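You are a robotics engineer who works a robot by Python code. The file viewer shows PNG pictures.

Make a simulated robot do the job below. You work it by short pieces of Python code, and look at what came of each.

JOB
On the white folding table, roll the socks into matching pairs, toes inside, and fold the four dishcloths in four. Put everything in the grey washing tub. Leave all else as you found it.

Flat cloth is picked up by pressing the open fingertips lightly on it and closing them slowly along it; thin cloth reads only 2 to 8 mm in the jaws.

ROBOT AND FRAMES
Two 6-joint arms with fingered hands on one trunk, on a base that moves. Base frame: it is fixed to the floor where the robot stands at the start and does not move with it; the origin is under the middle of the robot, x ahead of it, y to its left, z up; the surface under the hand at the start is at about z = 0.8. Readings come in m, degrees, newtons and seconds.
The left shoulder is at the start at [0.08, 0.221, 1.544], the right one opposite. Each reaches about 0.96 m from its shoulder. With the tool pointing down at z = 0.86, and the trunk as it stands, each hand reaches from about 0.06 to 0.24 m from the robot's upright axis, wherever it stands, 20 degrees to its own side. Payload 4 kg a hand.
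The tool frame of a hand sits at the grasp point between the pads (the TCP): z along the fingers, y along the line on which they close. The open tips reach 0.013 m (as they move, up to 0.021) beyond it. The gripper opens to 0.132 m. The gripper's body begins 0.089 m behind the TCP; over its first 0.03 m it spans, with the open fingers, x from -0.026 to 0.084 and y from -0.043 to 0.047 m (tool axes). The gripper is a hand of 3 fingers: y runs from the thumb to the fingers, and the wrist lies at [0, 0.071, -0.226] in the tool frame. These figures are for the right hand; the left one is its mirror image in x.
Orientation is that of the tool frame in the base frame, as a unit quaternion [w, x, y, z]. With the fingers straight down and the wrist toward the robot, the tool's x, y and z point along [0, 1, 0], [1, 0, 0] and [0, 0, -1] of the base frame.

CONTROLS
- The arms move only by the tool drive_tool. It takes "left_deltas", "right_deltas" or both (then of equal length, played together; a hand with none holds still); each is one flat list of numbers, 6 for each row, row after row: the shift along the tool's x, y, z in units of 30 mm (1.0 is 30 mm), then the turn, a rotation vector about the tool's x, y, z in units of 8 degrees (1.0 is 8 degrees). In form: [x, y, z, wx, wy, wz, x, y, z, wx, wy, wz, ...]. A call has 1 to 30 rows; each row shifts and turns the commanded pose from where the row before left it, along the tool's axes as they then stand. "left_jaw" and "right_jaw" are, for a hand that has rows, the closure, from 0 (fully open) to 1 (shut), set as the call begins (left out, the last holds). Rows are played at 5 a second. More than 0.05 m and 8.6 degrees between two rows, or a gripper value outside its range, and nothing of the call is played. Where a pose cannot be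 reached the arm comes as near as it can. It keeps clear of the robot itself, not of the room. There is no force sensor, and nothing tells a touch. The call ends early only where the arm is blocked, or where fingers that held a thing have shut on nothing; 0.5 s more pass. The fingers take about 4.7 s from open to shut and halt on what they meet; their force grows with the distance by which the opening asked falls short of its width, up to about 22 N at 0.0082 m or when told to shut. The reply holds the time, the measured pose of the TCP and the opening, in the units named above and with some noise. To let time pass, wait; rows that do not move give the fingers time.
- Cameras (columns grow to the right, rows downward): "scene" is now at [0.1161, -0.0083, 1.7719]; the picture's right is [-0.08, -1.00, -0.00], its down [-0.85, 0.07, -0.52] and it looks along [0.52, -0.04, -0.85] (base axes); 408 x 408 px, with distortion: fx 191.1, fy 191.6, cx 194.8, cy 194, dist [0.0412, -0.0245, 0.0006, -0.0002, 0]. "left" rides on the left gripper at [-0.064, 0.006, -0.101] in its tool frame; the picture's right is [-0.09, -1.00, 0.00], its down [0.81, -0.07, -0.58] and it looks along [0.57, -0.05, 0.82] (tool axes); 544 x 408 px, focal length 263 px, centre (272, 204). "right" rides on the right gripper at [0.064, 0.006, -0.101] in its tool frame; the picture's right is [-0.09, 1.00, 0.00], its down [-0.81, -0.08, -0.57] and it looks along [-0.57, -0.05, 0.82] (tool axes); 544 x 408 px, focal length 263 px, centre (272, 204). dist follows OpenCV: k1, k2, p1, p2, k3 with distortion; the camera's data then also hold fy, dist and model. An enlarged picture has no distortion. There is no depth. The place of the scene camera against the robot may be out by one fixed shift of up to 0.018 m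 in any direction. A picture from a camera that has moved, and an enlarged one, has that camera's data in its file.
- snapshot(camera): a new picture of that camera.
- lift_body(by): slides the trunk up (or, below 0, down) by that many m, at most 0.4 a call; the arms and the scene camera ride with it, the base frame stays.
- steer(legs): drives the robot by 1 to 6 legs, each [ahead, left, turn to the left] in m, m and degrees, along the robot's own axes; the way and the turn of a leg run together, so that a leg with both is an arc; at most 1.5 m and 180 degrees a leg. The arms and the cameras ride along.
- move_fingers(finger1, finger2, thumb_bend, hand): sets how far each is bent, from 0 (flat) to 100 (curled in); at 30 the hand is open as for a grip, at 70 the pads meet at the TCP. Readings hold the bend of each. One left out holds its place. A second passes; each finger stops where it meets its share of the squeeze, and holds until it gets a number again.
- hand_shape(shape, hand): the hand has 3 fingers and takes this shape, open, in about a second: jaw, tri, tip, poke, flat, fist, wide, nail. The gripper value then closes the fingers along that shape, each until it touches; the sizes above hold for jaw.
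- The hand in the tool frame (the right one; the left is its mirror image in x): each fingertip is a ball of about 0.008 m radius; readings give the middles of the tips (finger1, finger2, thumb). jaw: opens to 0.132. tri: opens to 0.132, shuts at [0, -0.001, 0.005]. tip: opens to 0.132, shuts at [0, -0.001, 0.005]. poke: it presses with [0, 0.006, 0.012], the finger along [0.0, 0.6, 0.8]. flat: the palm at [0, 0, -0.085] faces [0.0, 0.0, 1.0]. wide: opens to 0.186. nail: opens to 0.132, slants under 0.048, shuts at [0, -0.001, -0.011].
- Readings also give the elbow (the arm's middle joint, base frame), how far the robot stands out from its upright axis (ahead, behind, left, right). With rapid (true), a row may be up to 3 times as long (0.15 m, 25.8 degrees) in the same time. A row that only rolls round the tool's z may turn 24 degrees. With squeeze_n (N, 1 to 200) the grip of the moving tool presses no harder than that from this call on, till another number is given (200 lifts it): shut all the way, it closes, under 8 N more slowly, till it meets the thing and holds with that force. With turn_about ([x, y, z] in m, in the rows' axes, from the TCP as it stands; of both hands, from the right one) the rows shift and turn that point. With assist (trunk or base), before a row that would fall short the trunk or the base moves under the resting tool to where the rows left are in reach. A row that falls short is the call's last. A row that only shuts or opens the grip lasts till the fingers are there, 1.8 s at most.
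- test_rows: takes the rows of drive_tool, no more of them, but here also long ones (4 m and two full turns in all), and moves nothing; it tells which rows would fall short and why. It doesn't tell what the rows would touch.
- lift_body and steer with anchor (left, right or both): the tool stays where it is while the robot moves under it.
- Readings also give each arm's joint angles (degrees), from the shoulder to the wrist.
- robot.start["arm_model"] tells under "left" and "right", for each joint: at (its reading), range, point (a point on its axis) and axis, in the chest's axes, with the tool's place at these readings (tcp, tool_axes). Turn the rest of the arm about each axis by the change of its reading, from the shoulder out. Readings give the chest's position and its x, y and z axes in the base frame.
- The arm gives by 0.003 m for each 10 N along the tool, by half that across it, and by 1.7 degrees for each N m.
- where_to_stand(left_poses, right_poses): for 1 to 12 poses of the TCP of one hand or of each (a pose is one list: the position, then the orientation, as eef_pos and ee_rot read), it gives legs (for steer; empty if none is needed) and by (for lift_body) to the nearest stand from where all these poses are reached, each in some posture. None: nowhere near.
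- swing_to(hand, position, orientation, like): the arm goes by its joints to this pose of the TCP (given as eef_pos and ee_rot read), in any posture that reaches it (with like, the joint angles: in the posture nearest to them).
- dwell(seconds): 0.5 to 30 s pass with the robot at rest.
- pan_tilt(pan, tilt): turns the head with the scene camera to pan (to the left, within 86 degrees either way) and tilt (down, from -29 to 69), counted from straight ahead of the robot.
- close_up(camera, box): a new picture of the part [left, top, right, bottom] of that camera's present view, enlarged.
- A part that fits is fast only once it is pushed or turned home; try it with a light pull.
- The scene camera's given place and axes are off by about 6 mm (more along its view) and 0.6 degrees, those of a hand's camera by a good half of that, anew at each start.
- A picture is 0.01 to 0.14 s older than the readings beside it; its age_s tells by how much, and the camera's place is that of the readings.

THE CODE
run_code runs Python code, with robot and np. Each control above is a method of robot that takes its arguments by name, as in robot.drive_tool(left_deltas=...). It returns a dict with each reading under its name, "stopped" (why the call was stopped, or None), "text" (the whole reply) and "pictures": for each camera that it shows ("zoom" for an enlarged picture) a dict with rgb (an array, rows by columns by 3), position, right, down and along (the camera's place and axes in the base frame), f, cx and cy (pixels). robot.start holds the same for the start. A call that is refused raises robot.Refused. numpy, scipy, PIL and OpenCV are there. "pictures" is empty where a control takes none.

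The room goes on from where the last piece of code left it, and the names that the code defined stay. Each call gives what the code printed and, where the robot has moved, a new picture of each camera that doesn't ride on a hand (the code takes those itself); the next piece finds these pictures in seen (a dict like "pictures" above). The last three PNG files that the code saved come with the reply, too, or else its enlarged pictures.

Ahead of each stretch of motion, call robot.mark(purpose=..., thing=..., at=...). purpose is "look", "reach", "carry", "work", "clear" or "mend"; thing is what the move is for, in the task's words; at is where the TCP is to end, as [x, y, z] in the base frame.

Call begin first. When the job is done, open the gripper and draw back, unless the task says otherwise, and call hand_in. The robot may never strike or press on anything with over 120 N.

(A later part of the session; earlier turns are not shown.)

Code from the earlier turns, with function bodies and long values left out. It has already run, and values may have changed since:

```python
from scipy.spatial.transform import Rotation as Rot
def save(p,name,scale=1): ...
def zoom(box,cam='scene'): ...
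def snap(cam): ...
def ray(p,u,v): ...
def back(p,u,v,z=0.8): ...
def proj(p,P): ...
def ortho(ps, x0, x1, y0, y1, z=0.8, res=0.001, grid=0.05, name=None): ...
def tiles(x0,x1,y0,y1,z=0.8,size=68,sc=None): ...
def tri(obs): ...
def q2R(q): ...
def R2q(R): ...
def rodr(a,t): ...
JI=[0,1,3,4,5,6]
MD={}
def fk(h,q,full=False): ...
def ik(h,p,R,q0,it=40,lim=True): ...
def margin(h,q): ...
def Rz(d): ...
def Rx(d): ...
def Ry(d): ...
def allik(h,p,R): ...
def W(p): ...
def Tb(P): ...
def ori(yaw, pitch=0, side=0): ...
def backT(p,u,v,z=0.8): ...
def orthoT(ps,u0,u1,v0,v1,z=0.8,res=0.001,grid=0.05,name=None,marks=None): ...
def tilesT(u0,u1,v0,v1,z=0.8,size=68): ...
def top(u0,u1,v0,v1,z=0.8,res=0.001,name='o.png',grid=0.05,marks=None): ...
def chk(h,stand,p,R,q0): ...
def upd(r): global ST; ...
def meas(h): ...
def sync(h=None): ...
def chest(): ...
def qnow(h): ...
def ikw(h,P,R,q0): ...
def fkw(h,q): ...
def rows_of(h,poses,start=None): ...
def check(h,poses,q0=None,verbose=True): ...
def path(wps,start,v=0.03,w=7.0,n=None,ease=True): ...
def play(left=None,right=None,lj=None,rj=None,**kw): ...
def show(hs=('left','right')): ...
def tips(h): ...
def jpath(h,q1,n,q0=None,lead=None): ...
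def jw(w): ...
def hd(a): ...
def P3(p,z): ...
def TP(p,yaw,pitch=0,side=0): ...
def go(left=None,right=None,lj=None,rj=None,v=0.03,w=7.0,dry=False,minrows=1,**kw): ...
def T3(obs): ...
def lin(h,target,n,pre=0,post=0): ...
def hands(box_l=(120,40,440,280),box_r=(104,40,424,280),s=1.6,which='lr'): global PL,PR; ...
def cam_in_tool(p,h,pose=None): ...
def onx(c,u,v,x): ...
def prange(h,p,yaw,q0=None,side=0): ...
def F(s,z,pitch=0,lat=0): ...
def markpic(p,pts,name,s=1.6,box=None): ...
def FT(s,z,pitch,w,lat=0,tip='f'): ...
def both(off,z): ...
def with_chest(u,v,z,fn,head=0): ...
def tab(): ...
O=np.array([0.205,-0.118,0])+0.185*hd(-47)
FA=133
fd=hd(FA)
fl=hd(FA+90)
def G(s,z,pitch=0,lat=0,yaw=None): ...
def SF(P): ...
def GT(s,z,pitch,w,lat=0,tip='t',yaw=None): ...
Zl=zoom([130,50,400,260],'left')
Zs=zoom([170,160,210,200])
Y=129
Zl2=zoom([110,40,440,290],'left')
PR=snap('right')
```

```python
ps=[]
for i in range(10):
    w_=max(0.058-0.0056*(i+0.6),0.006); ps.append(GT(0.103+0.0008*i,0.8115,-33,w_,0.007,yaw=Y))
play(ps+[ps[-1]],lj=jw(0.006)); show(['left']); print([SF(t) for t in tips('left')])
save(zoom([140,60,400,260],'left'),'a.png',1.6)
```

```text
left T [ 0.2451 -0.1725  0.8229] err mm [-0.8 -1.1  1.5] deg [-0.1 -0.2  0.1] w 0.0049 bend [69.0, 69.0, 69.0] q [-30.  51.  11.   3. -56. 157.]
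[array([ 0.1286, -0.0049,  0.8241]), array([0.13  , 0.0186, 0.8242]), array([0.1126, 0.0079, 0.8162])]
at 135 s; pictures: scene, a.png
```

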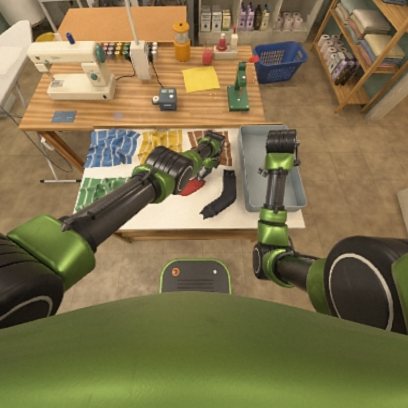

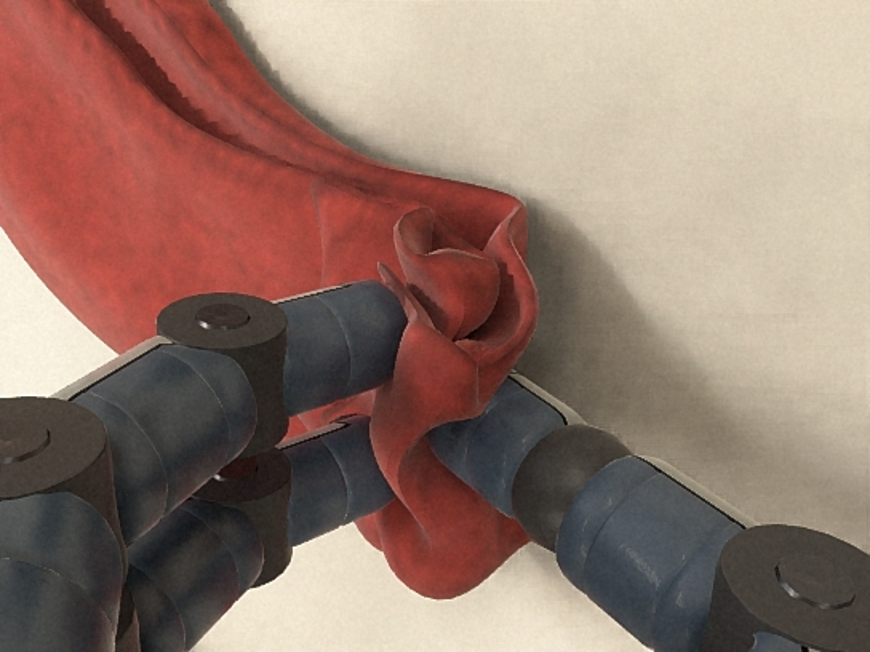

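```python
go([G(0.126,0.842,-20,0.006,127),G(0.146,0.853,10,0.005,120),G(0.172,0.85,36,0.003,113),G(0.186,0.837,52,0.001,109)],v=0.012,w=6); show(['left']); print([SF(t) for t in tips('left')])
PL=snap('left'); save(zoom([110,40,440,290],'left'),'a.png',1.6)
top(0.10,0.32,-0.24,0.06,z=0.815,res=0.0004,grid=0.02,marks=tips('left'));
```

```text
left rows 16 min margin 0 max joint step 163 bad [(0, np.float64(1.1675)), (1, np.float64(1.025)), (2, np.float64(0.0396)), (3, np.float64(0.0123))] end q [   2.    4.   64.  -82.   75. -113.]
Traceback (most recent call last):
  File "code58", line 2, in <module>
    go([G(0.126,0.842,-20,0.006,127),G(0.146,0.853,10,0.005,120),G(0.172,0.85,36,0.003,113),G(0.186,0.837,52,0.001,109)],v=0.012,w=6); show(['left']); print([SF(t) for t in tips('left')])
    ~~^^^^^^^^^^^^^^^^^^^^^^^^^^^^^^^^^^^^^^^^^^^^^^^^^^^^^^^^^^^^^^^^^^^^^^^^^^^^^^^^^^^^^^^^^^^^^^^^^^^^^^^^^^^^^^^^^^^^^^^^^^^^^^^
  File "code13", line 12, in go
    [check(h,ps[h]) for h in L if L[h]]; raise RuntimeError('unreachable')
                                         ^^^^^^^^^^^^^^^^^^^^^^^^^^^^^^^^^
RuntimeError: unreachable
at 135 s; pictures: none, as the robot has not moved
```

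```python
def ik(h,p,R,q0,it=60,lim=True):
    m=MD[h];q=np.array(q0,float)
    for i in range(it):
        pp,RR,pts,axs=fk(h,q,True)
        e=np.r_[p-pp,0.3*Rot.from_matrix(R@RR.T).as_rotvec()]
        n=np.linalg.norm(e)
        if n<2e-4: break
        J=np.vstack([np.cross(axs,pp-pts).T,0.3*axs.T])
        dq=np.linalg.solve(J.T@J+(5e-5+0.03*n)*np.eye(6),J.T@e)
        s=np.abs(dq).max()
        if s>0.25:dq*=0.25/s
        q[JI]+=np.degrees(dq)
        if lim:q=np.clip(q,m['lo'],m['hi'])
    return q,n
wl=[G(0.126,0.842,-20,0.006,127),G(0.146,0.853,10,0.005,120),G(0.172,0.85,36,0.003,113),G(0.186,0.837,52,0.001,109)]
ps=go(wl,v=0.012,w=6,dry=True)
print(robot.test_rows(left_deltas=rows_of('left',ps['left']))['text'][:300])
```

```text
left rows 16 min margin 0 max joint step 16 bad [(0, np.float64(0.0479)), (1, np.float64(0.1246)), (2, np.float64(0.1722)), (3, np.float64(0.2095)), (4, np.float64(0.2419)), (5, np.float64(0.2698)), (6, np.float64(0.2923)), (7, np.float64(0.3074)), (8, np.float64(0.3091)), (9, np.float64(0.3013)), (10, np.float64(0.2862)), (11, np.float64(0.2665)), (12, np.float64(0.2431)), (13, np.float64(0.2151)), (14, np.float64(0.1831)), (15, np.float64(0.1658))] end q [  4.  43.   2. 104. -91.  28.]
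every row is in reach
left fingertips at the last pose, as now bent (base frame): [[0.738, -0.143, 0.828], [0.714, -0.147, 0.828], [0.728, -0.155, 0.845]]
at 135 s; pictures: scene
```

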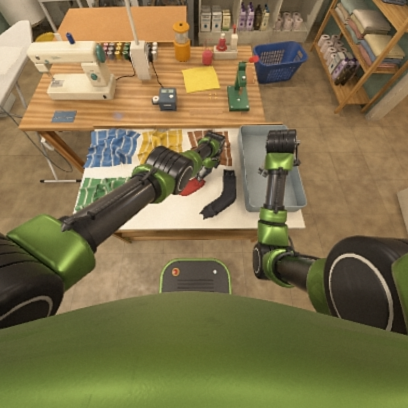

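```python
_ik=ik
def ik(h,p,R,q0,it=60,lim=True):
    q0=np.array(q0,float)
    if q0[3]<25: q0[1]-=(25-q0[3])/2; q0[3]=25
    return _ik(h,p,R,q0,it,lim)
go(wl,v=0.012,w=6,dry=True)
go(wl,v=0.012,w=6); show(['left']); print([SF(t) for t in tips('left')])
PL=snap('left'); save(zoom([110,40,440,290],'left'),'a.png',1.6)
top(0.10,0.32,-0.24,0.06,z=0.815,res=0.0004,grid=0.02,marks=tips('left'));
```

```text
left rows 16 min margin 16 max joint step 21 bad [] end q [  2.   4.  64.  98. -75.  67.]
left T [ 0.2017 -0.1172  0.8394] err mm [-1.9  0.7  2.4] deg [-0.2  0.2  0.2] w 0.0028 bend [69.0, 69.0, 69.0] q [  2.   3.  67.  98. -75.  68.]
[array([ 0.185 , -0.0099,  0.8278]), array([0.1935, 0.0121, 0.8286]), array([0.1792, 0.0055, 0.8451])]
at 139 s; pictures: scene, a.png, o.png
```

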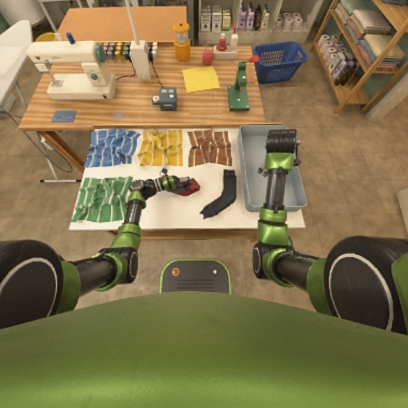

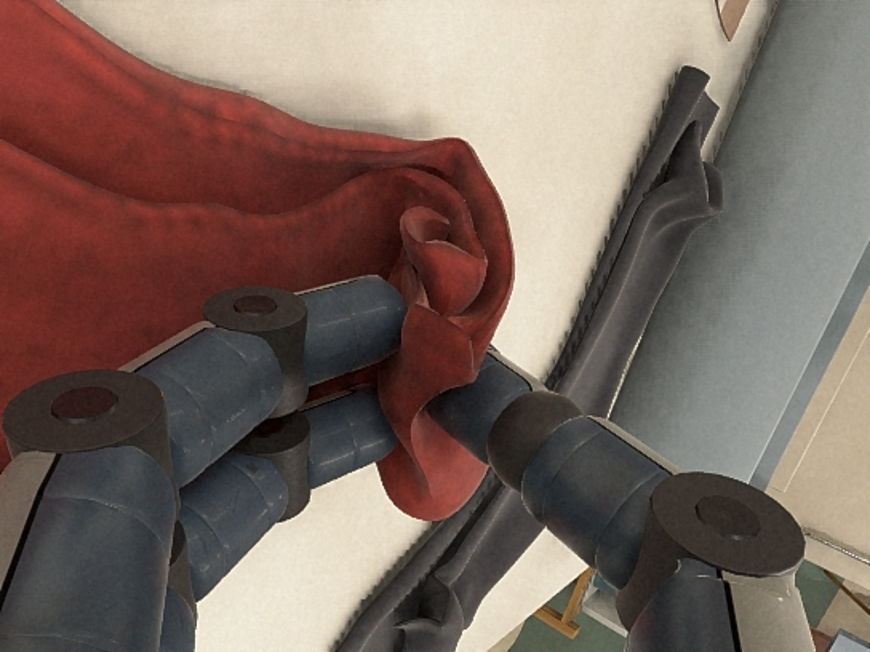

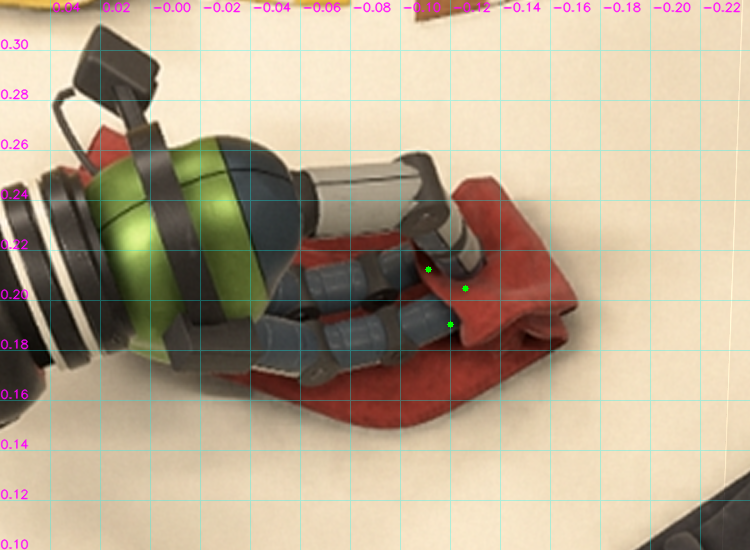

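```python
def frame(p,a):
    global O,FA,fd,fl
    O=P3(p,0);FA=a;fd=hd(a);fl=hd(a+90)
frame(tips('left')[2],109)
ps=[GT(s,z,p_,w_) for s,z,p_,w_ in [(0.001,0.8435,47,0.004),(0.002,0.843,40,0.008),(0.004,0.842,32,0.014),(0.006,0.841,24,0.019),(0.007,0.84,16,0.025),(0.008,0.839,8,0.03),(0.009,0.838,2,0.03)]]
play(ps,lj=jw(0.03)); show(['left']); print([SF(t) for t in tips('left')])
Zl=zoom([110,30,440,280],'left'); save(Zl,'a.png',1.6)
top(0.10,0.32,-0.24,0.06,z=0.815,res=0.0004,grid=0.02,marks=tips('left'));
```

```text
left T [ 0.1921 -0.0944  0.8435] err mm [-2.   0.2  2.3] deg [-0.3 -0.2  0.1] w 0.03 bend [61.0, 61.0, 61.0] q [-14.   5.  89.  36. -72. 118.]
[array([ 0.0569, -0.0105,  0.8385]), array([0.0566, 0.0143, 0.8378]), array([0.0098, 0.002 , 0.8404])]
at 141 s; pictures: scene, a.png, o.png
```

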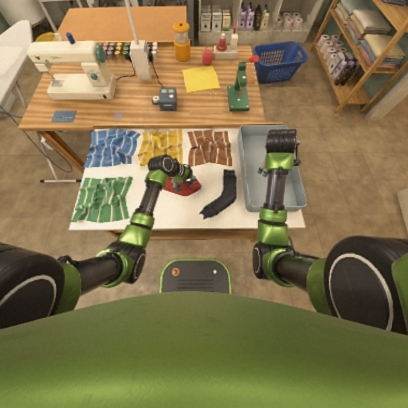

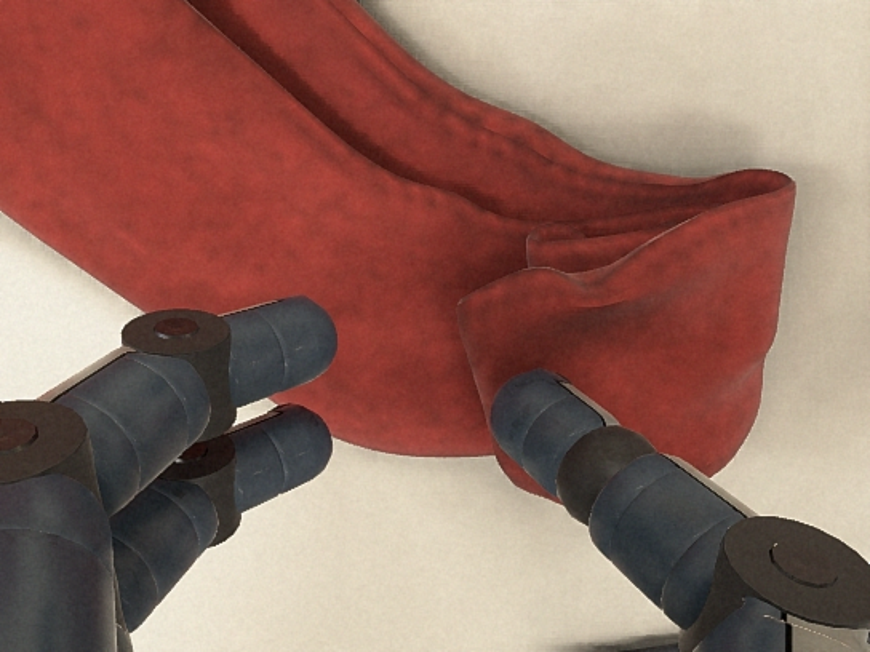

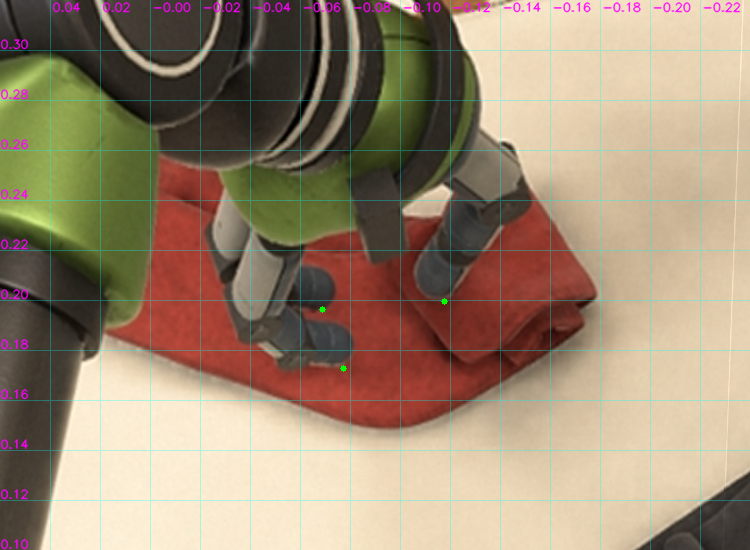

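```python
Zs=zoom([172,168,208,204]); save(Zs,'b.png',2)
for nm,a,zs in [('nose far',(795,182),(0.806,0.812)),('nose mid',(765,365),(0.808,0.815)),('nose near',(725,465),(0.808,0.815)),('front far',(460,305),(0.82,0.83)),('front near',(505,475),(0.82,0.83)),('inner nose?',(530,235),(0.81,0.82))]:
    print(nm,[backT(Zl,a[0]/1.6,a[1]/1.6,z) for z in zs])
save(zoom([260,80,430,250],'left'),'a.png',1.8)
```

```text
nose far [array([ 0.251 , -0.1476,  0.806 ]), array([ 0.251, -0.144,  0.812])]
nose mid [array([ 0.2171, -0.1676,  0.808 ]), array([ 0.2188, -0.1623,  0.815 ])]
nose near [array([ 0.1907, -0.1771,  0.808 ]), array([ 0.1938, -0.1713,  0.815 ])]
front far [array([ 0.2067, -0.0949,  0.82  ]), array([ 0.2103, -0.0924,  0.83  ])]
front near [array([ 0.1739, -0.1221,  0.82  ]), array([ 0.18  , -0.1175,  0.83  ])]
inner nose? [array([ 0.2219, -0.1037,  0.81  ]), array([ 0.224 , -0.1008,  0.82  ])]
at 141 s; pictures: b.png, a.png
```

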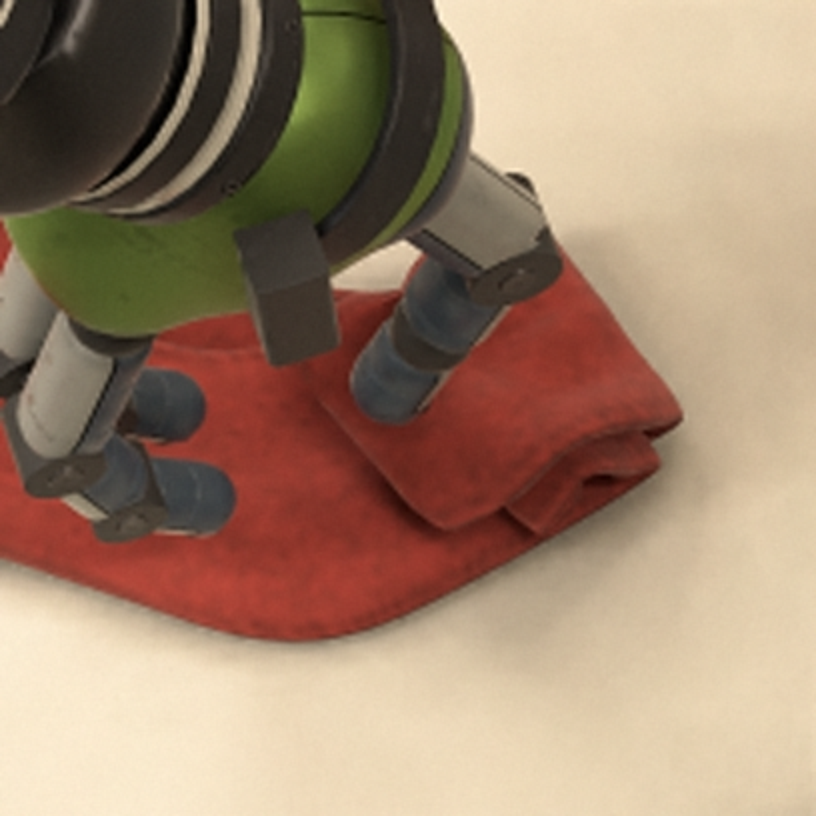

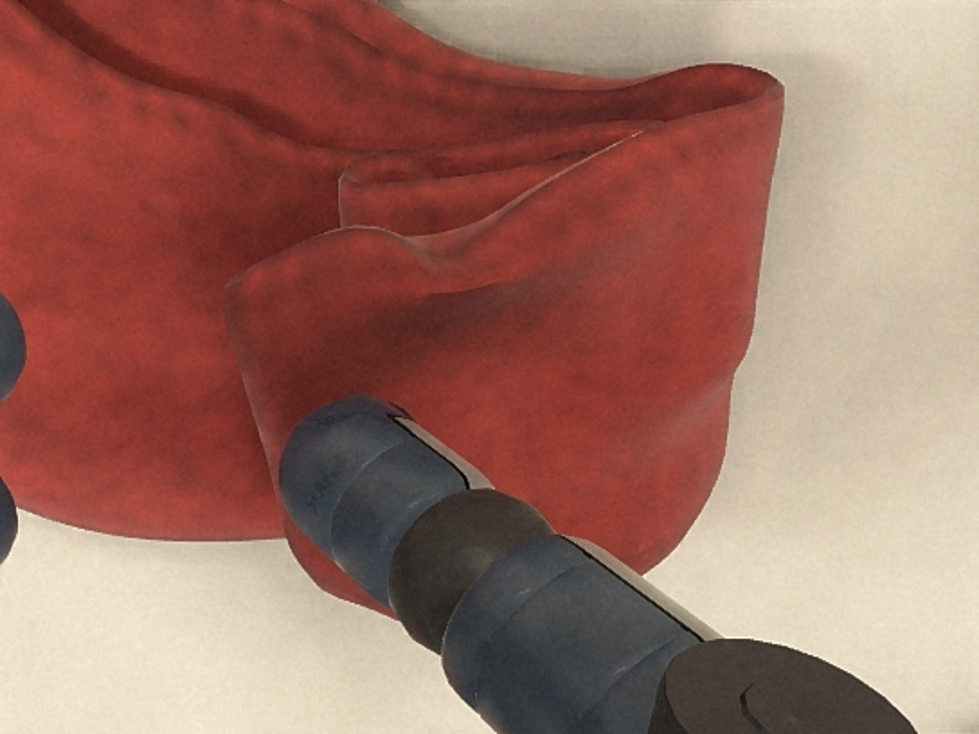

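```python
show(['left'])
frame((0.220,-0.163),121)
print([SF(t) for t in tips('left')])
robot.mark(purpose='work',thing='roll the red socks from the toes',at=GT(-0.016,0.8095,-30,0.04)[0].tolist())
wl=[GT(0.035,0.85,-5,0.035,0.0,yaw=113),GT(-0.012,0.84,-22,0.04,0.0,yaw=119),GT(-0.016,0.8095,-30,0.04,0.0)]
go(wl,v=0.014,w=5,dry=True)
go(wl,lj=jw(0.04),v=0.014,w=5); show(['left']); print([SF(t) for t in tips('left')])
Zl=zoom([110,40,440,290],'left'); save(Zl,'a.png',1.6)
```

```text
left T [ 0.1921 -0.0944  0.8435] err mm [-2.   0.2  2.3] deg [-0.3 -0.2  0.1] w 0.03 bend [61.0, 61.0, 61.0] q [-14.   5.  89.  36. -72. 118.]
[array([ 0.093 , -0.0282,  0.8385]), array([ 0.0979, -0.0039,  0.8378]), array([ 0.0495, -0.0061,  0.8404])]
left rows 9 min margin 22 max joint step 9 bad [] end q [-30.  31.  50.   5. -72. 150.]
left T [ 0.2149 -0.157   0.8291] err mm [-1.4 -0.1  1.6] deg [ 0.  -0.2  0.1] w 0.0396 bend [58.0, 58.0, 58.0] q [-30.  30.  53.   5. -74. 150.]
[array([ 0.0354, -0.011 ,  0.839 ]), array([0.0344, 0.0129, 0.8391]), array([-0.0153,  0.0017,  0.8106])]
at 143 s; pictures: scene, a.png
```

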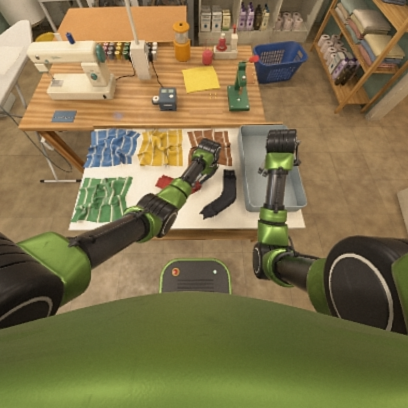

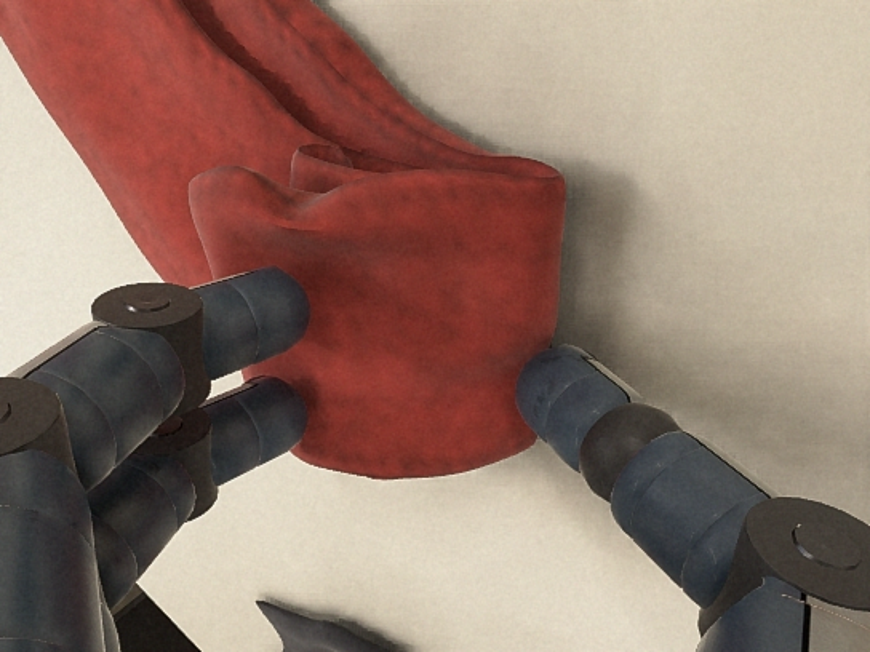

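```python
ps=[]
for i in range(8):
    w_=max(0.04-0.0056*(i+0.6),0.003); ps.append(GT(min(-0.014+0.003*i,0.003),0.8085,-30,w_))
play(ps+[ps[-1]],lj=jw(0.003)); show(['left']); print([SF(t) for t in tips('left')])
save(zoom([140,60,400,260],'left'),'a.png',1.6)
```

```text
left T [ 0.2133 -0.1536  0.8201] err mm [-1.5  0.7  2.9] deg [ 0.  -0.2 -0. ] w 0.0052 bend [68.0, 68.0, 69.0] q [-30.  29.  52.   5. -72. 150.]
[array([ 0.0236, -0.0113,  0.821 ]), array([0.0237, 0.0132, 0.821 ]), array([0.0057, 0.0014, 0.8127])]
at 146 s; pictures: scene, a.png
```

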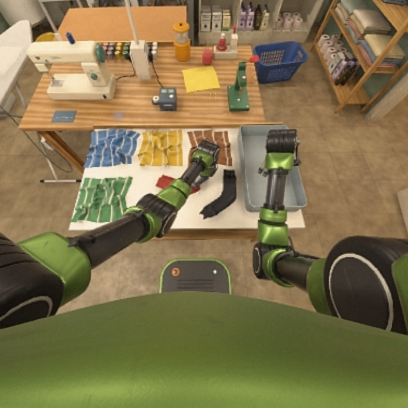

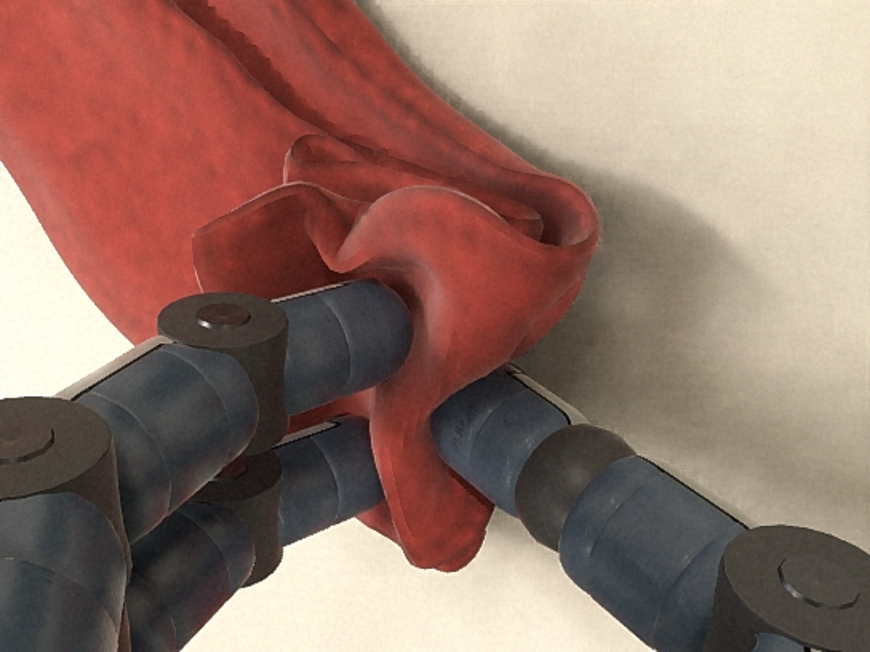

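```python
wl=[TP((0.208,-0.146,0.842),119,-16),TP((0.2,-0.122,0.856),111,8),TP((0.198,-0.088,0.855),100,32),TP((0.202,-0.058,0.842),92,48)]
go(wl,v=0.012,w=6,dry=True)
go(wl,v=0.012,w=6); show(['left']); print(tips('left'))
PL=snap('left'); save(zoom([110,20,440,270],'left'),'a.png',1.6)
top(0.10,0.32,-0.2,0.10,z=0.815,res=0.0004,grid=0.02,marks=tips('left'));
```

```text
left rows 15 min margin 18 max joint step 11 bad [] end q [ 10.  15.  54.  85. -97.  69.]
left T [ 0.2001 -0.0567  0.8443] err mm [-1.9  1.3  2.3] deg [-0.1  0.1  0.1] w 0.004 bend [69.0, 68.0, 69.0] q [ 10.  14.  56.  85. -97.  70.]
[[ 0.2126 -0.0541  0.8346]
 [ 0.1877 -0.0536  0.8326]
 [ 0.2004 -0.0659  0.8489]]
at 150 s; pictures: scene, a.png, o.png
```

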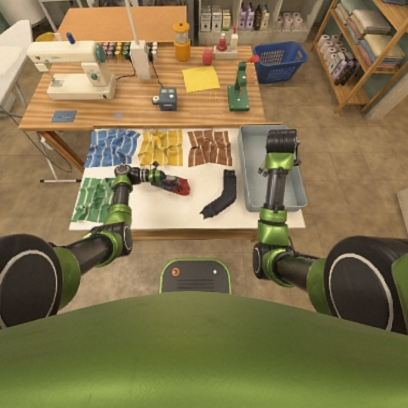

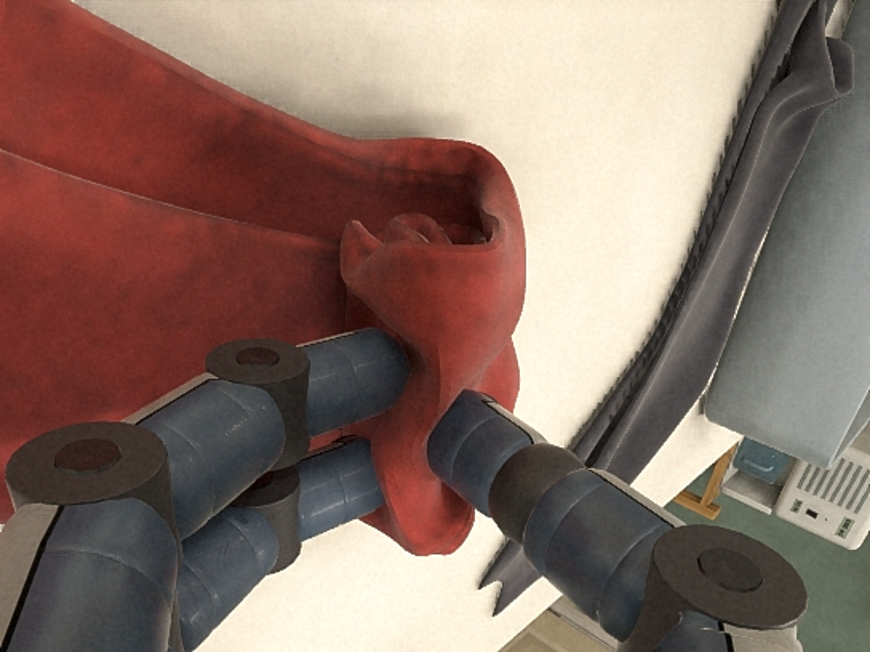

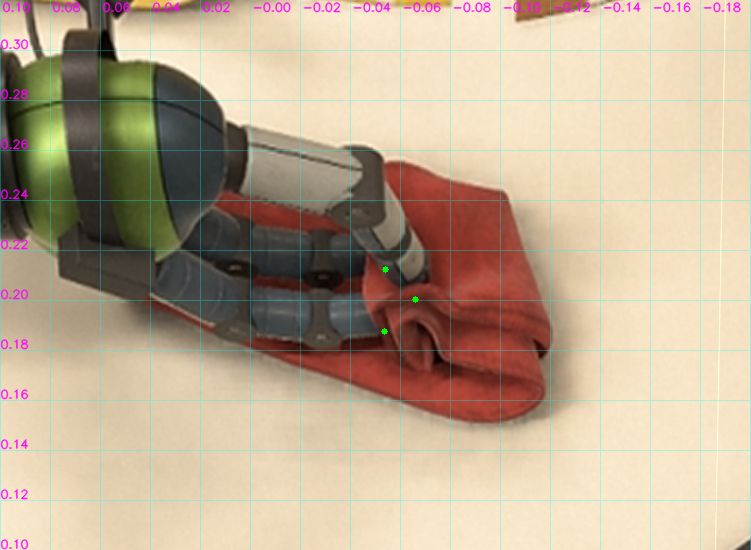

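```python
frame(tips('left')[2],92)
ps=[GT(s,z,p_,w_) for s,z,p_,w_ in [(0.001,0.846,44,0.004),(0.002,0.845,38,0.008),(0.004,0.844,31,0.014),(0.006,0.842,23,0.019),(0.007,0.841,15,0.025),(0.008,0.84,7,0.03),(0.008,0.84,0,0.03)]]
play(ps,lj=jw(0.03)); show(['left']); print([SF(t) for t in tips('left')])
Zl=zoom([110,10,460,280],'left'); save(Zl,'a.png',1.6)
top(0.10,0.32,-0.2,0.10,z=0.815,res=0.0004,grid=0.02,marks=tips('left'));
```

```text
left T [ 0.1969 -0.0331  0.8466] err mm [-2.3  0.8  2.6] deg [-0.2  0.   0.2] w 0.0303 bend [61.0, 61.0, 61.0] q [ -5.   8.  87.  40. -89.  98.]
[array([ 0.0561, -0.0102,  0.8407]), array([0.057 , 0.0141, 0.8423]), array([0.0085, 0.0028, 0.8429])]
at 152 s; pictures: scene, a.png, o.png
```

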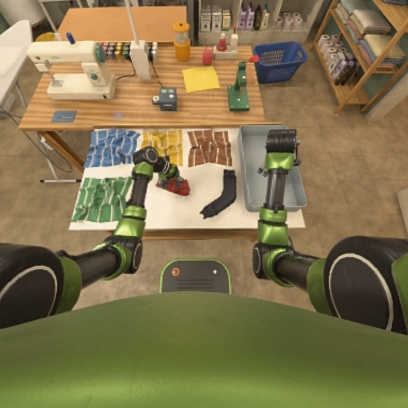

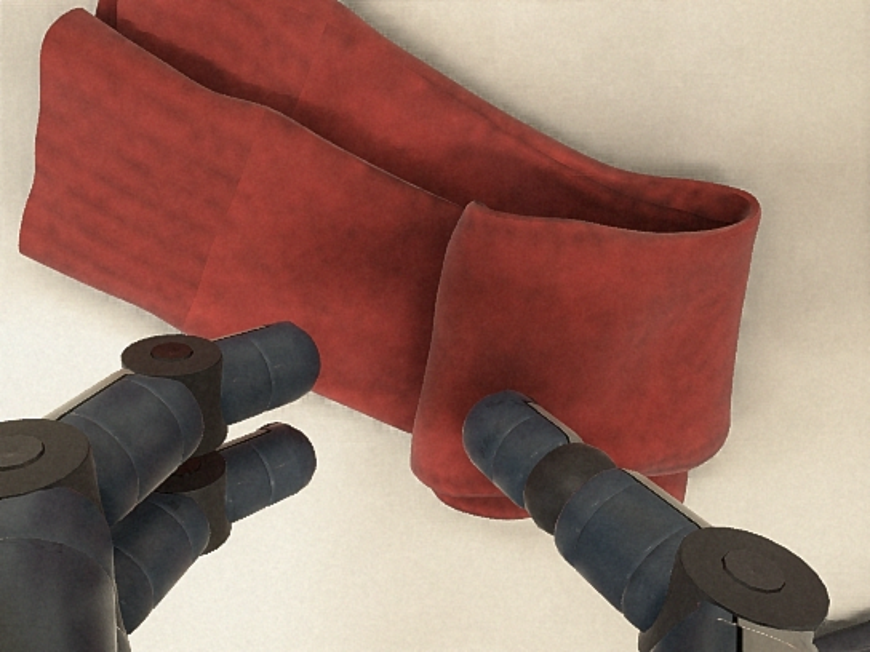

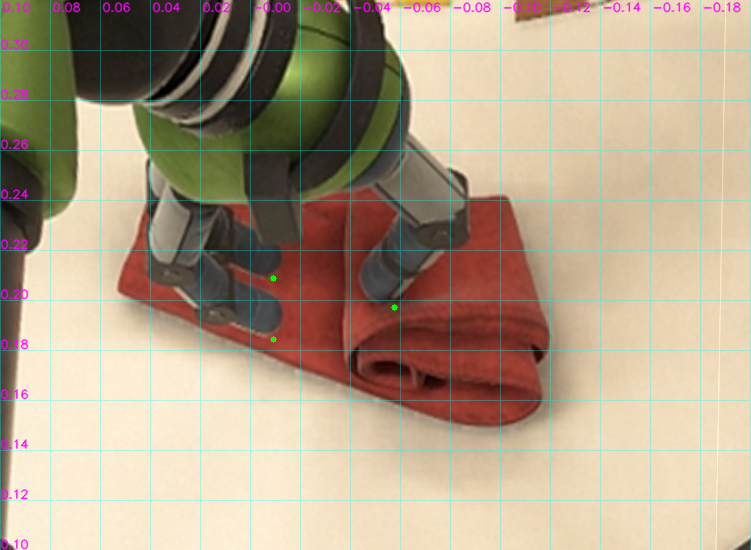

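```python
a_=backT(Zl,762/1.6,205/1.6,0.812); b_=backT(Zl,731/1.6,430/1.6,0.814)
print(a_,b_,'front',backT(Zl,470/1.6,205/1.6,0.82),backT(Zl,412/1.6,465/1.6,0.82),'cuff',backT(Zl,20/1.6,250/1.6,0.806),backT(Zl,45/1.6,25/1.6,0.81))
frame((0.205,-0.108),97)
wl=[GT(0.04,0.856,-5,0.04,0.0,yaw=94),GT(-0.012,0.846,-22,0.048,0.0,yaw=96),GT(-0.018,0.8085,-33,0.048,0.0)]
go(wl,v=0.014,w=5,dry=True)
go(wl,lj=jw(0.048),v=0.014,w=5); show(['left']); print([SF(t) for t in tips('left')])
Zl=zoom([110,40,440,290],'left'); save(Zl,'a.png',1.6)
```

```text
[ 0.2407 -0.0993  0.812 ] [ 0.1903 -0.1138  0.814 ] front [ 0.2351 -0.04    0.82  ] [ 0.1743 -0.0369  0.82  ] cuff [0.2108 0.0543 0.806 ] [0.2534 0.039  0.81  ]
left rows 9 min margin 26 max joint step 7 bad [] end q [-28.  22.  65.   6. -83. 125.]
left T [ 0.202  -0.1     0.8323] err mm [-2.1  0.6  2.5] deg [-0.2 -0.1  0.2] w 0.0478 bend [56.0, 56.0, 55.0] q [-28.  20.  67.   6. -84. 125.]
[array([ 0.0381, -0.0105,  0.8444]), array([0.0374, 0.0138, 0.8457]), array([-0.0175,  0.0011,  0.8113])]
at 154 s; pictures: scene, a.png
```

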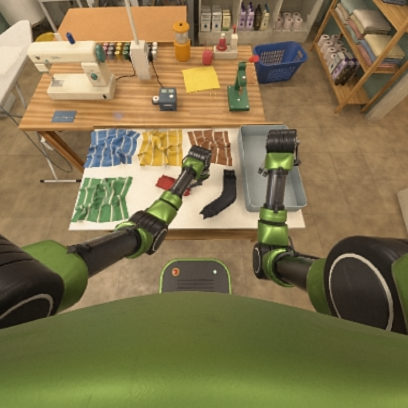

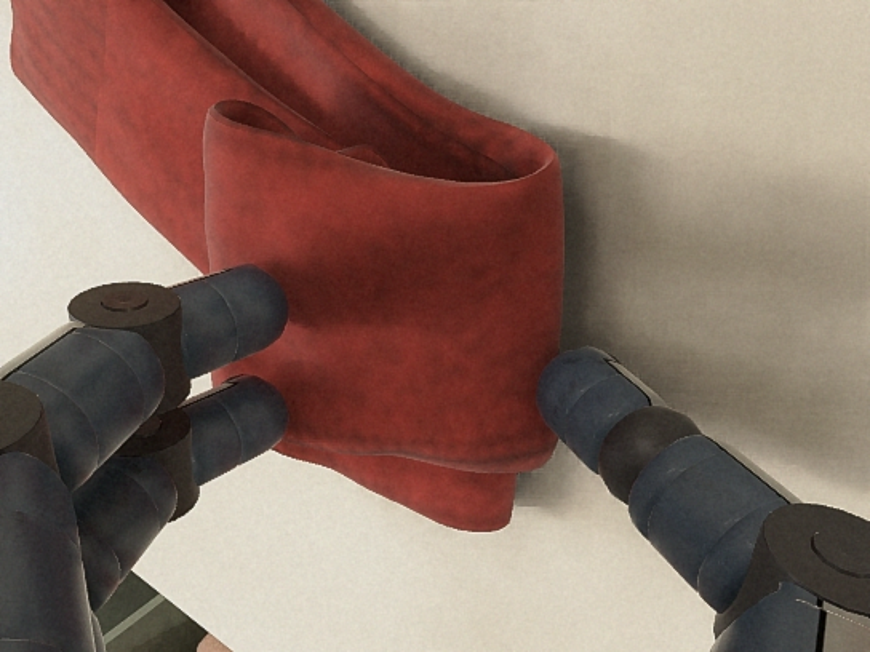

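```python
ps=[]
for i in range(9):
    w_=max(0.048-0.0056*(i+0.6),0.005); ps.append(GT(min(-0.016+0.003*i,0.004),0.808,-33,w_))
play(ps+[ps[-1]],lj=jw(0.005)); show(['left'])
save(zoom([130,40,420,260],'left'),'b.png',1.6)
wl=[TP((0.204,-0.085,0.846),96,-18),TP((0.204,-0.056,0.864),92,6),TP((0.21,-0.02,0.862),87,28),TP((0.219,0.012,0.847),83,42)]
go(wl,v=0.012,w=6,dry=True)
```

```text
left T [ 0.2018 -0.0964  0.8211] err mm [-1.8  0.2  3.5] deg [-0.2 -0.1  0.2] w 0.0082 bend [69.0, 69.0, 68.0] q [-28.  20.  66.   6. -82. 124.]
left rows 15 min margin 7 max joint step 11 bad [] end q [  16.   26.   42.   73. -108.   64.]
at 157 s; pictures: scene, b.png
```

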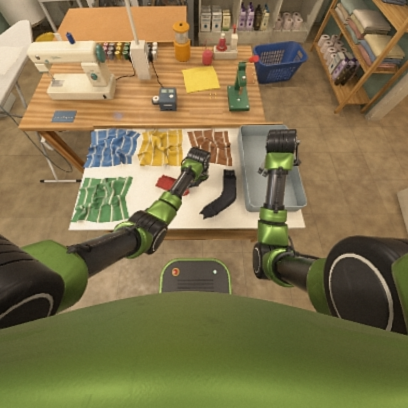

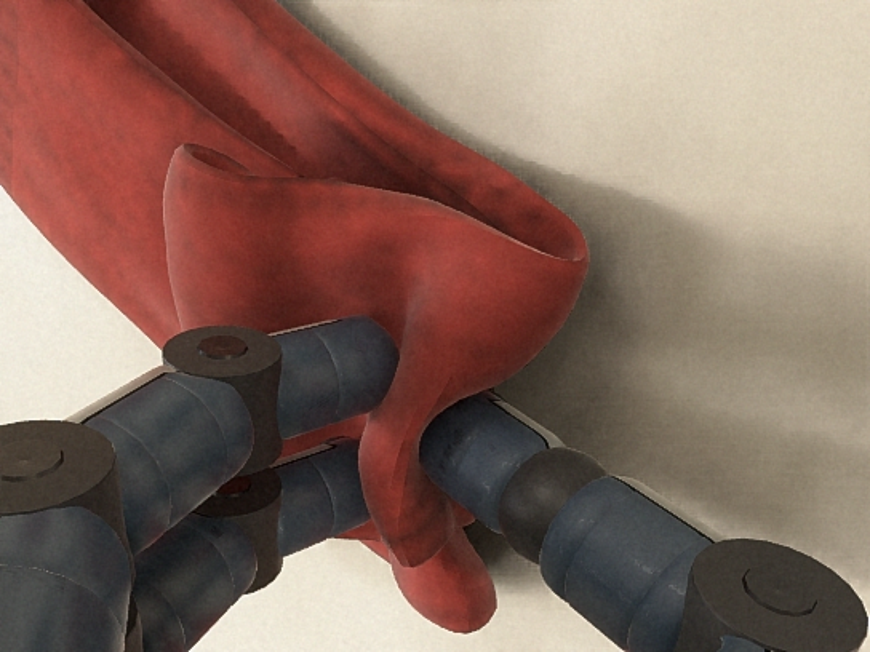

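```python
go(wl,v=0.012,w=6); show(['left']); print(tips('left'))
PL=snap('left'); save(zoom([110,20,440,270],'left'),'a.png',1.6)
top(0.10,0.32,-0.16,0.14,z=0.815,res=0.0004,grid=0.02,marks=tips('left'));
```

```text
left T [0.2175 0.0128 0.8499] err mm [-1.5  0.8  2.9] deg [-0.4 -0.1 -0.1] w 0.0083 bend [69.0, 69.0, 68.0] q [  16.   24.   47.   74. -108.   66.]
[[0.2305 0.0159 0.8398]
 [0.2067 0.019  0.8405]
 [0.2165 0.0036 0.8542]]
at 163 s; pictures: scene, a.png, o.png
```

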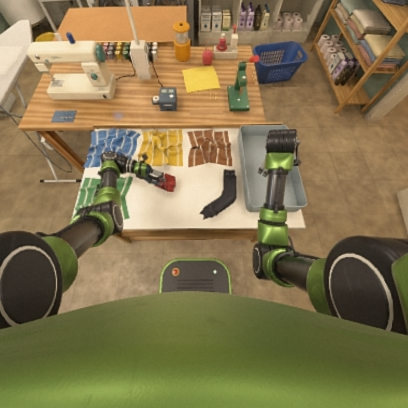

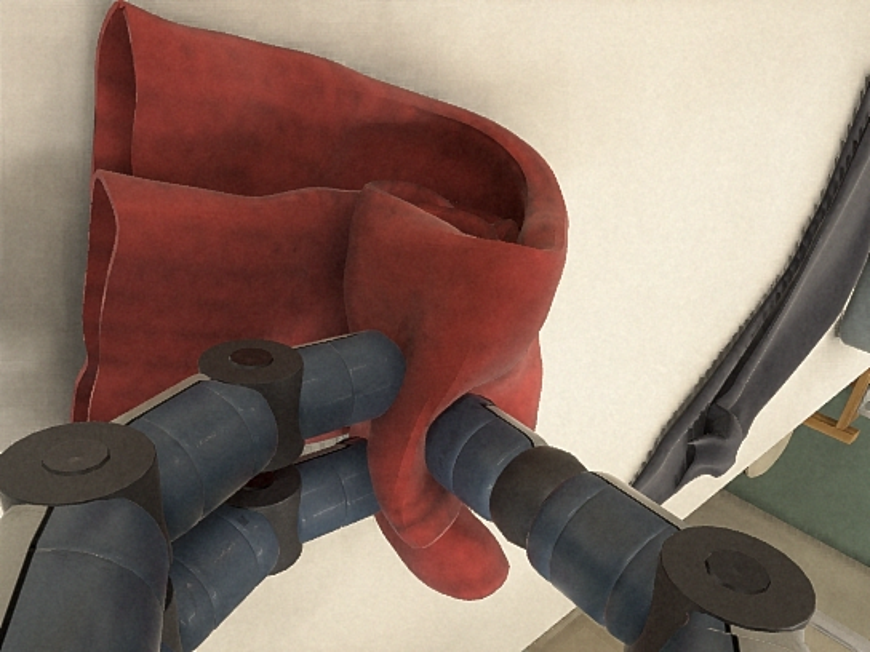

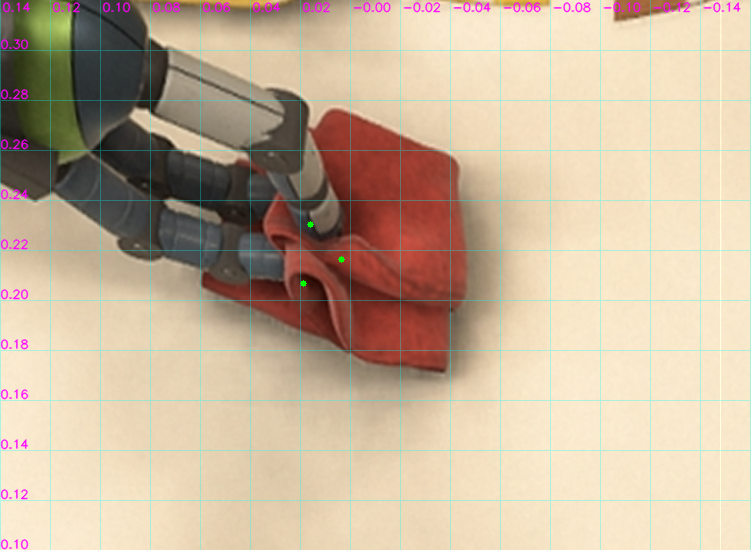

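```python
frame(tips('left')[2],83)
ps=[GT(s,z,p_,w_) for s,z,p_,w_ in [(0.001,0.851,38,0.008),(0.002,0.85,32,0.012),(0.004,0.849,25,0.018),(0.005,0.848,18,0.024),(0.006,0.847,11,0.03),(0.006,0.847,5,0.035),(0.006,0.848,0,0.04)]]
play(ps,lj=jw(0.04)); show(['left']); print([SF(t) for t in tips('left')])
Zl=zoom([110,10,460,280],'left'); save(Zl,'a.png',1.6)
top(0.12,0.32,-0.12,0.12,z=0.815,res=0.0003,grid=0.02,marks=tips('left'));
```

```text
left T [0.2187 0.0384 0.8549] err mm [-2.1 -0.   2.9] deg [-0.5  0.1 -0. ] w 0.0412 bend [58.0, 58.0, 57.0] q [   4.   13.   82.   40. -100.   85.]
[array([ 0.0625, -0.0096,  0.8501]), array([0.0631, 0.014 , 0.8501]), array([0.0058, 0.0016, 0.8505])]
at 165 s; pictures: scene, a.png, o.png
```

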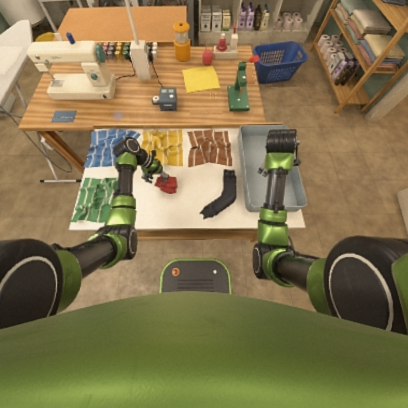

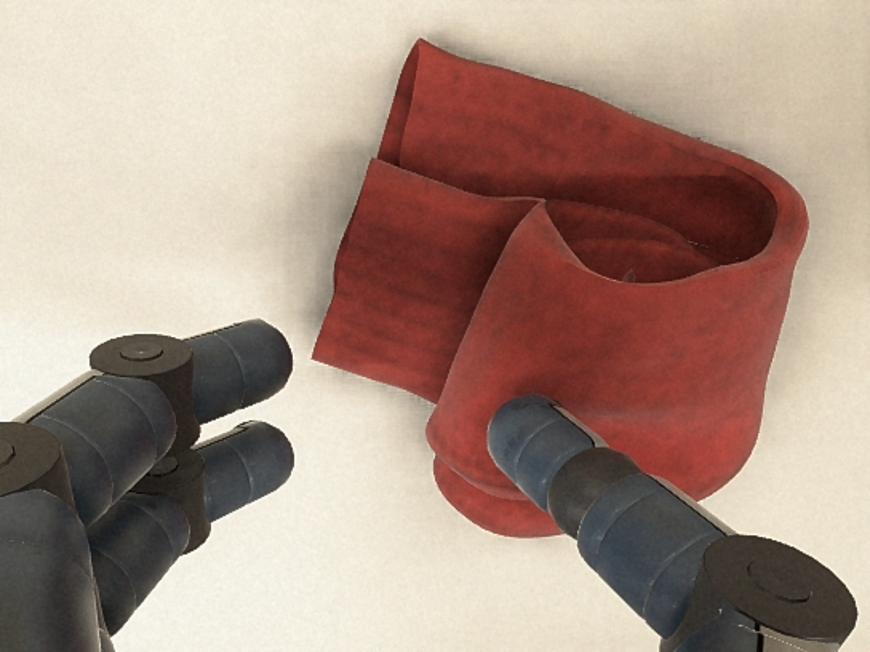

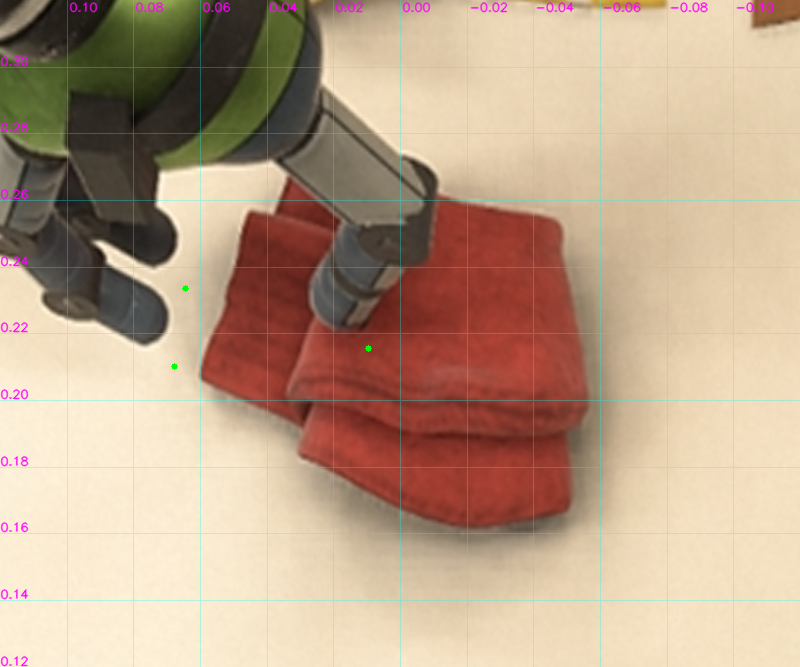

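```python
print(backT(Zl,807/1.6,225/1.6,0.818),backT(Zl,757/1.6,440/1.6,0.82),'front',backT(Zl,540/1.6,202/1.6,0.83),backT(Zl,428/1.6,430/1.6,0.83))
frame((0.219,-0.050),89)
wl=[GT(0.04,0.864,-5,0.05,0.0,yaw=85),GT(-0.012,0.852,-20,0.06,0.0,yaw=88),GT(-0.019,0.8085,-33,0.062,0.0)]
go(wl,lj=jw(0.062),v=0.014,w=5); show(['left']); print([SF(t) for t in tips('left')])
Zl=zoom([110,30,440,280],'left'); save(Zl,'a.png',1.6)
for yaw in (85,90,95): print(yaw,prange('left',(0.226,0.08,0.85),yaw))
```

```text
[ 0.247  -0.0449  0.818 ] [ 0.1953 -0.0486  0.82  ] front [0.2557 0.0132 0.83  ] [0.2064 0.0344 0.83  ]
left T [ 0.2174 -0.0369  0.8363] err mm [-1.9  0.7  2.7] deg [-0.3 -0.2  0.1] w 0.0615 bend [51.0, 51.0, 51.0] q [-22.  17.  74.   6. -88. 110.]
[array([ 0.048 , -0.0104,  0.8537]), array([0.049 , 0.0141, 0.8534]), array([-0.018 ,  0.0022,  0.8105])]
85 [45, -85]
90 [45, -80]
95 [50, -80]
at 168 s; pictures: scene, a.png
```

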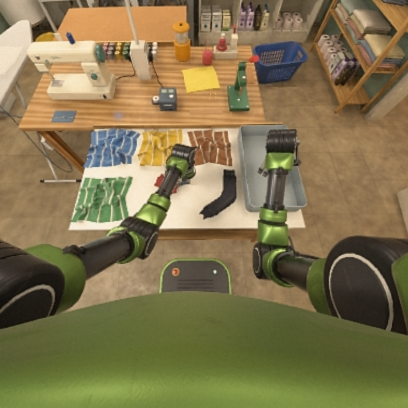

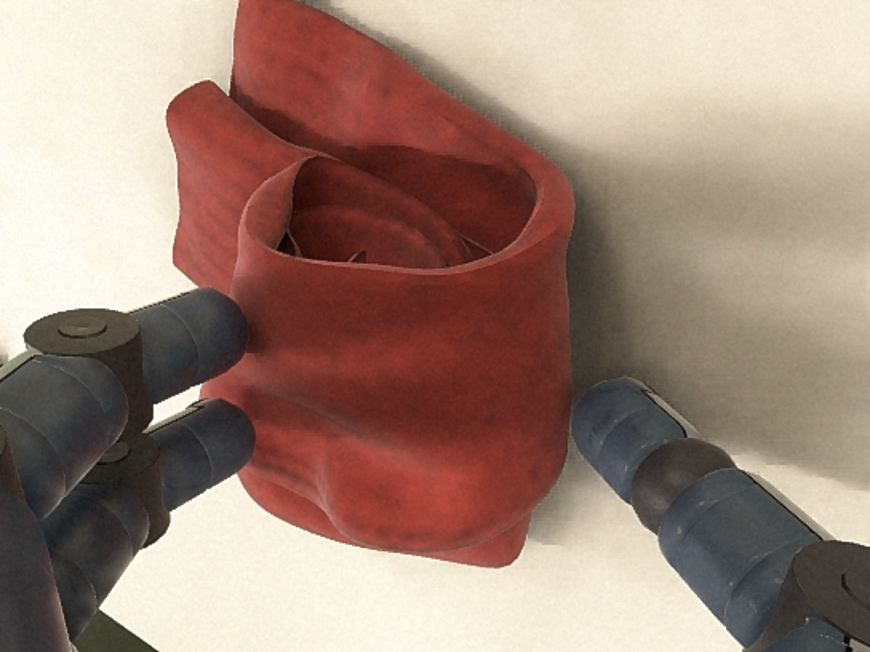

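```python
ps=[]
for i in range(10):
    w_=max(0.062-0.0056*(i+0.6),0.014); ps.append(GT(min(-0.017+0.0036*i,0.014),0.808,-33,w_))
play(ps+[ps[-1]],lj=jw(0.014)); show(['left'])
save(zoom([130,30,420,260],'left'),'b.png',1.6)
wl=[TP((0.22,-0.012,0.843),88,-18),TP((0.222,0.014,0.858),87,5),TP((0.225,0.044,0.859),86,26),TP((0.228,0.068,0.85),85,42)]
go(wl,v=0.012,w=6); show(['left']); print(tips('left'))
PL=snap('left'); save(zoom([110,10,440,270],'left'),'a.png',1.6)
top(0.12,0.32,-0.08,0.16,z=0.815,res=0.0003,grid=0.02,marks=tips('left'));
```

```text
left T [ 0.2171 -0.0245  0.8225] err mm [-2.4  0.2  2.4] deg [-0.3 -0.2  0.1] w 0.0132 bend [67.0, 67.0, 66.0] q [-20.  16.  72.   6. -86. 109.]
left T [0.226  0.0687 0.8521] err mm [-2.   0.7  2.1] deg [-0.5 -0.1 -0.1] w 0.011 bend [66.0, 67.0, 67.0] q [  22.   29.   39.   71. -111.   62.]
[[0.239  0.0757 0.8388]
 [0.2145 0.0767 0.8387]
 [0.2244 0.0548 0.8583]]
at 175 s; pictures: scene, b.png, a.png, o.png
```

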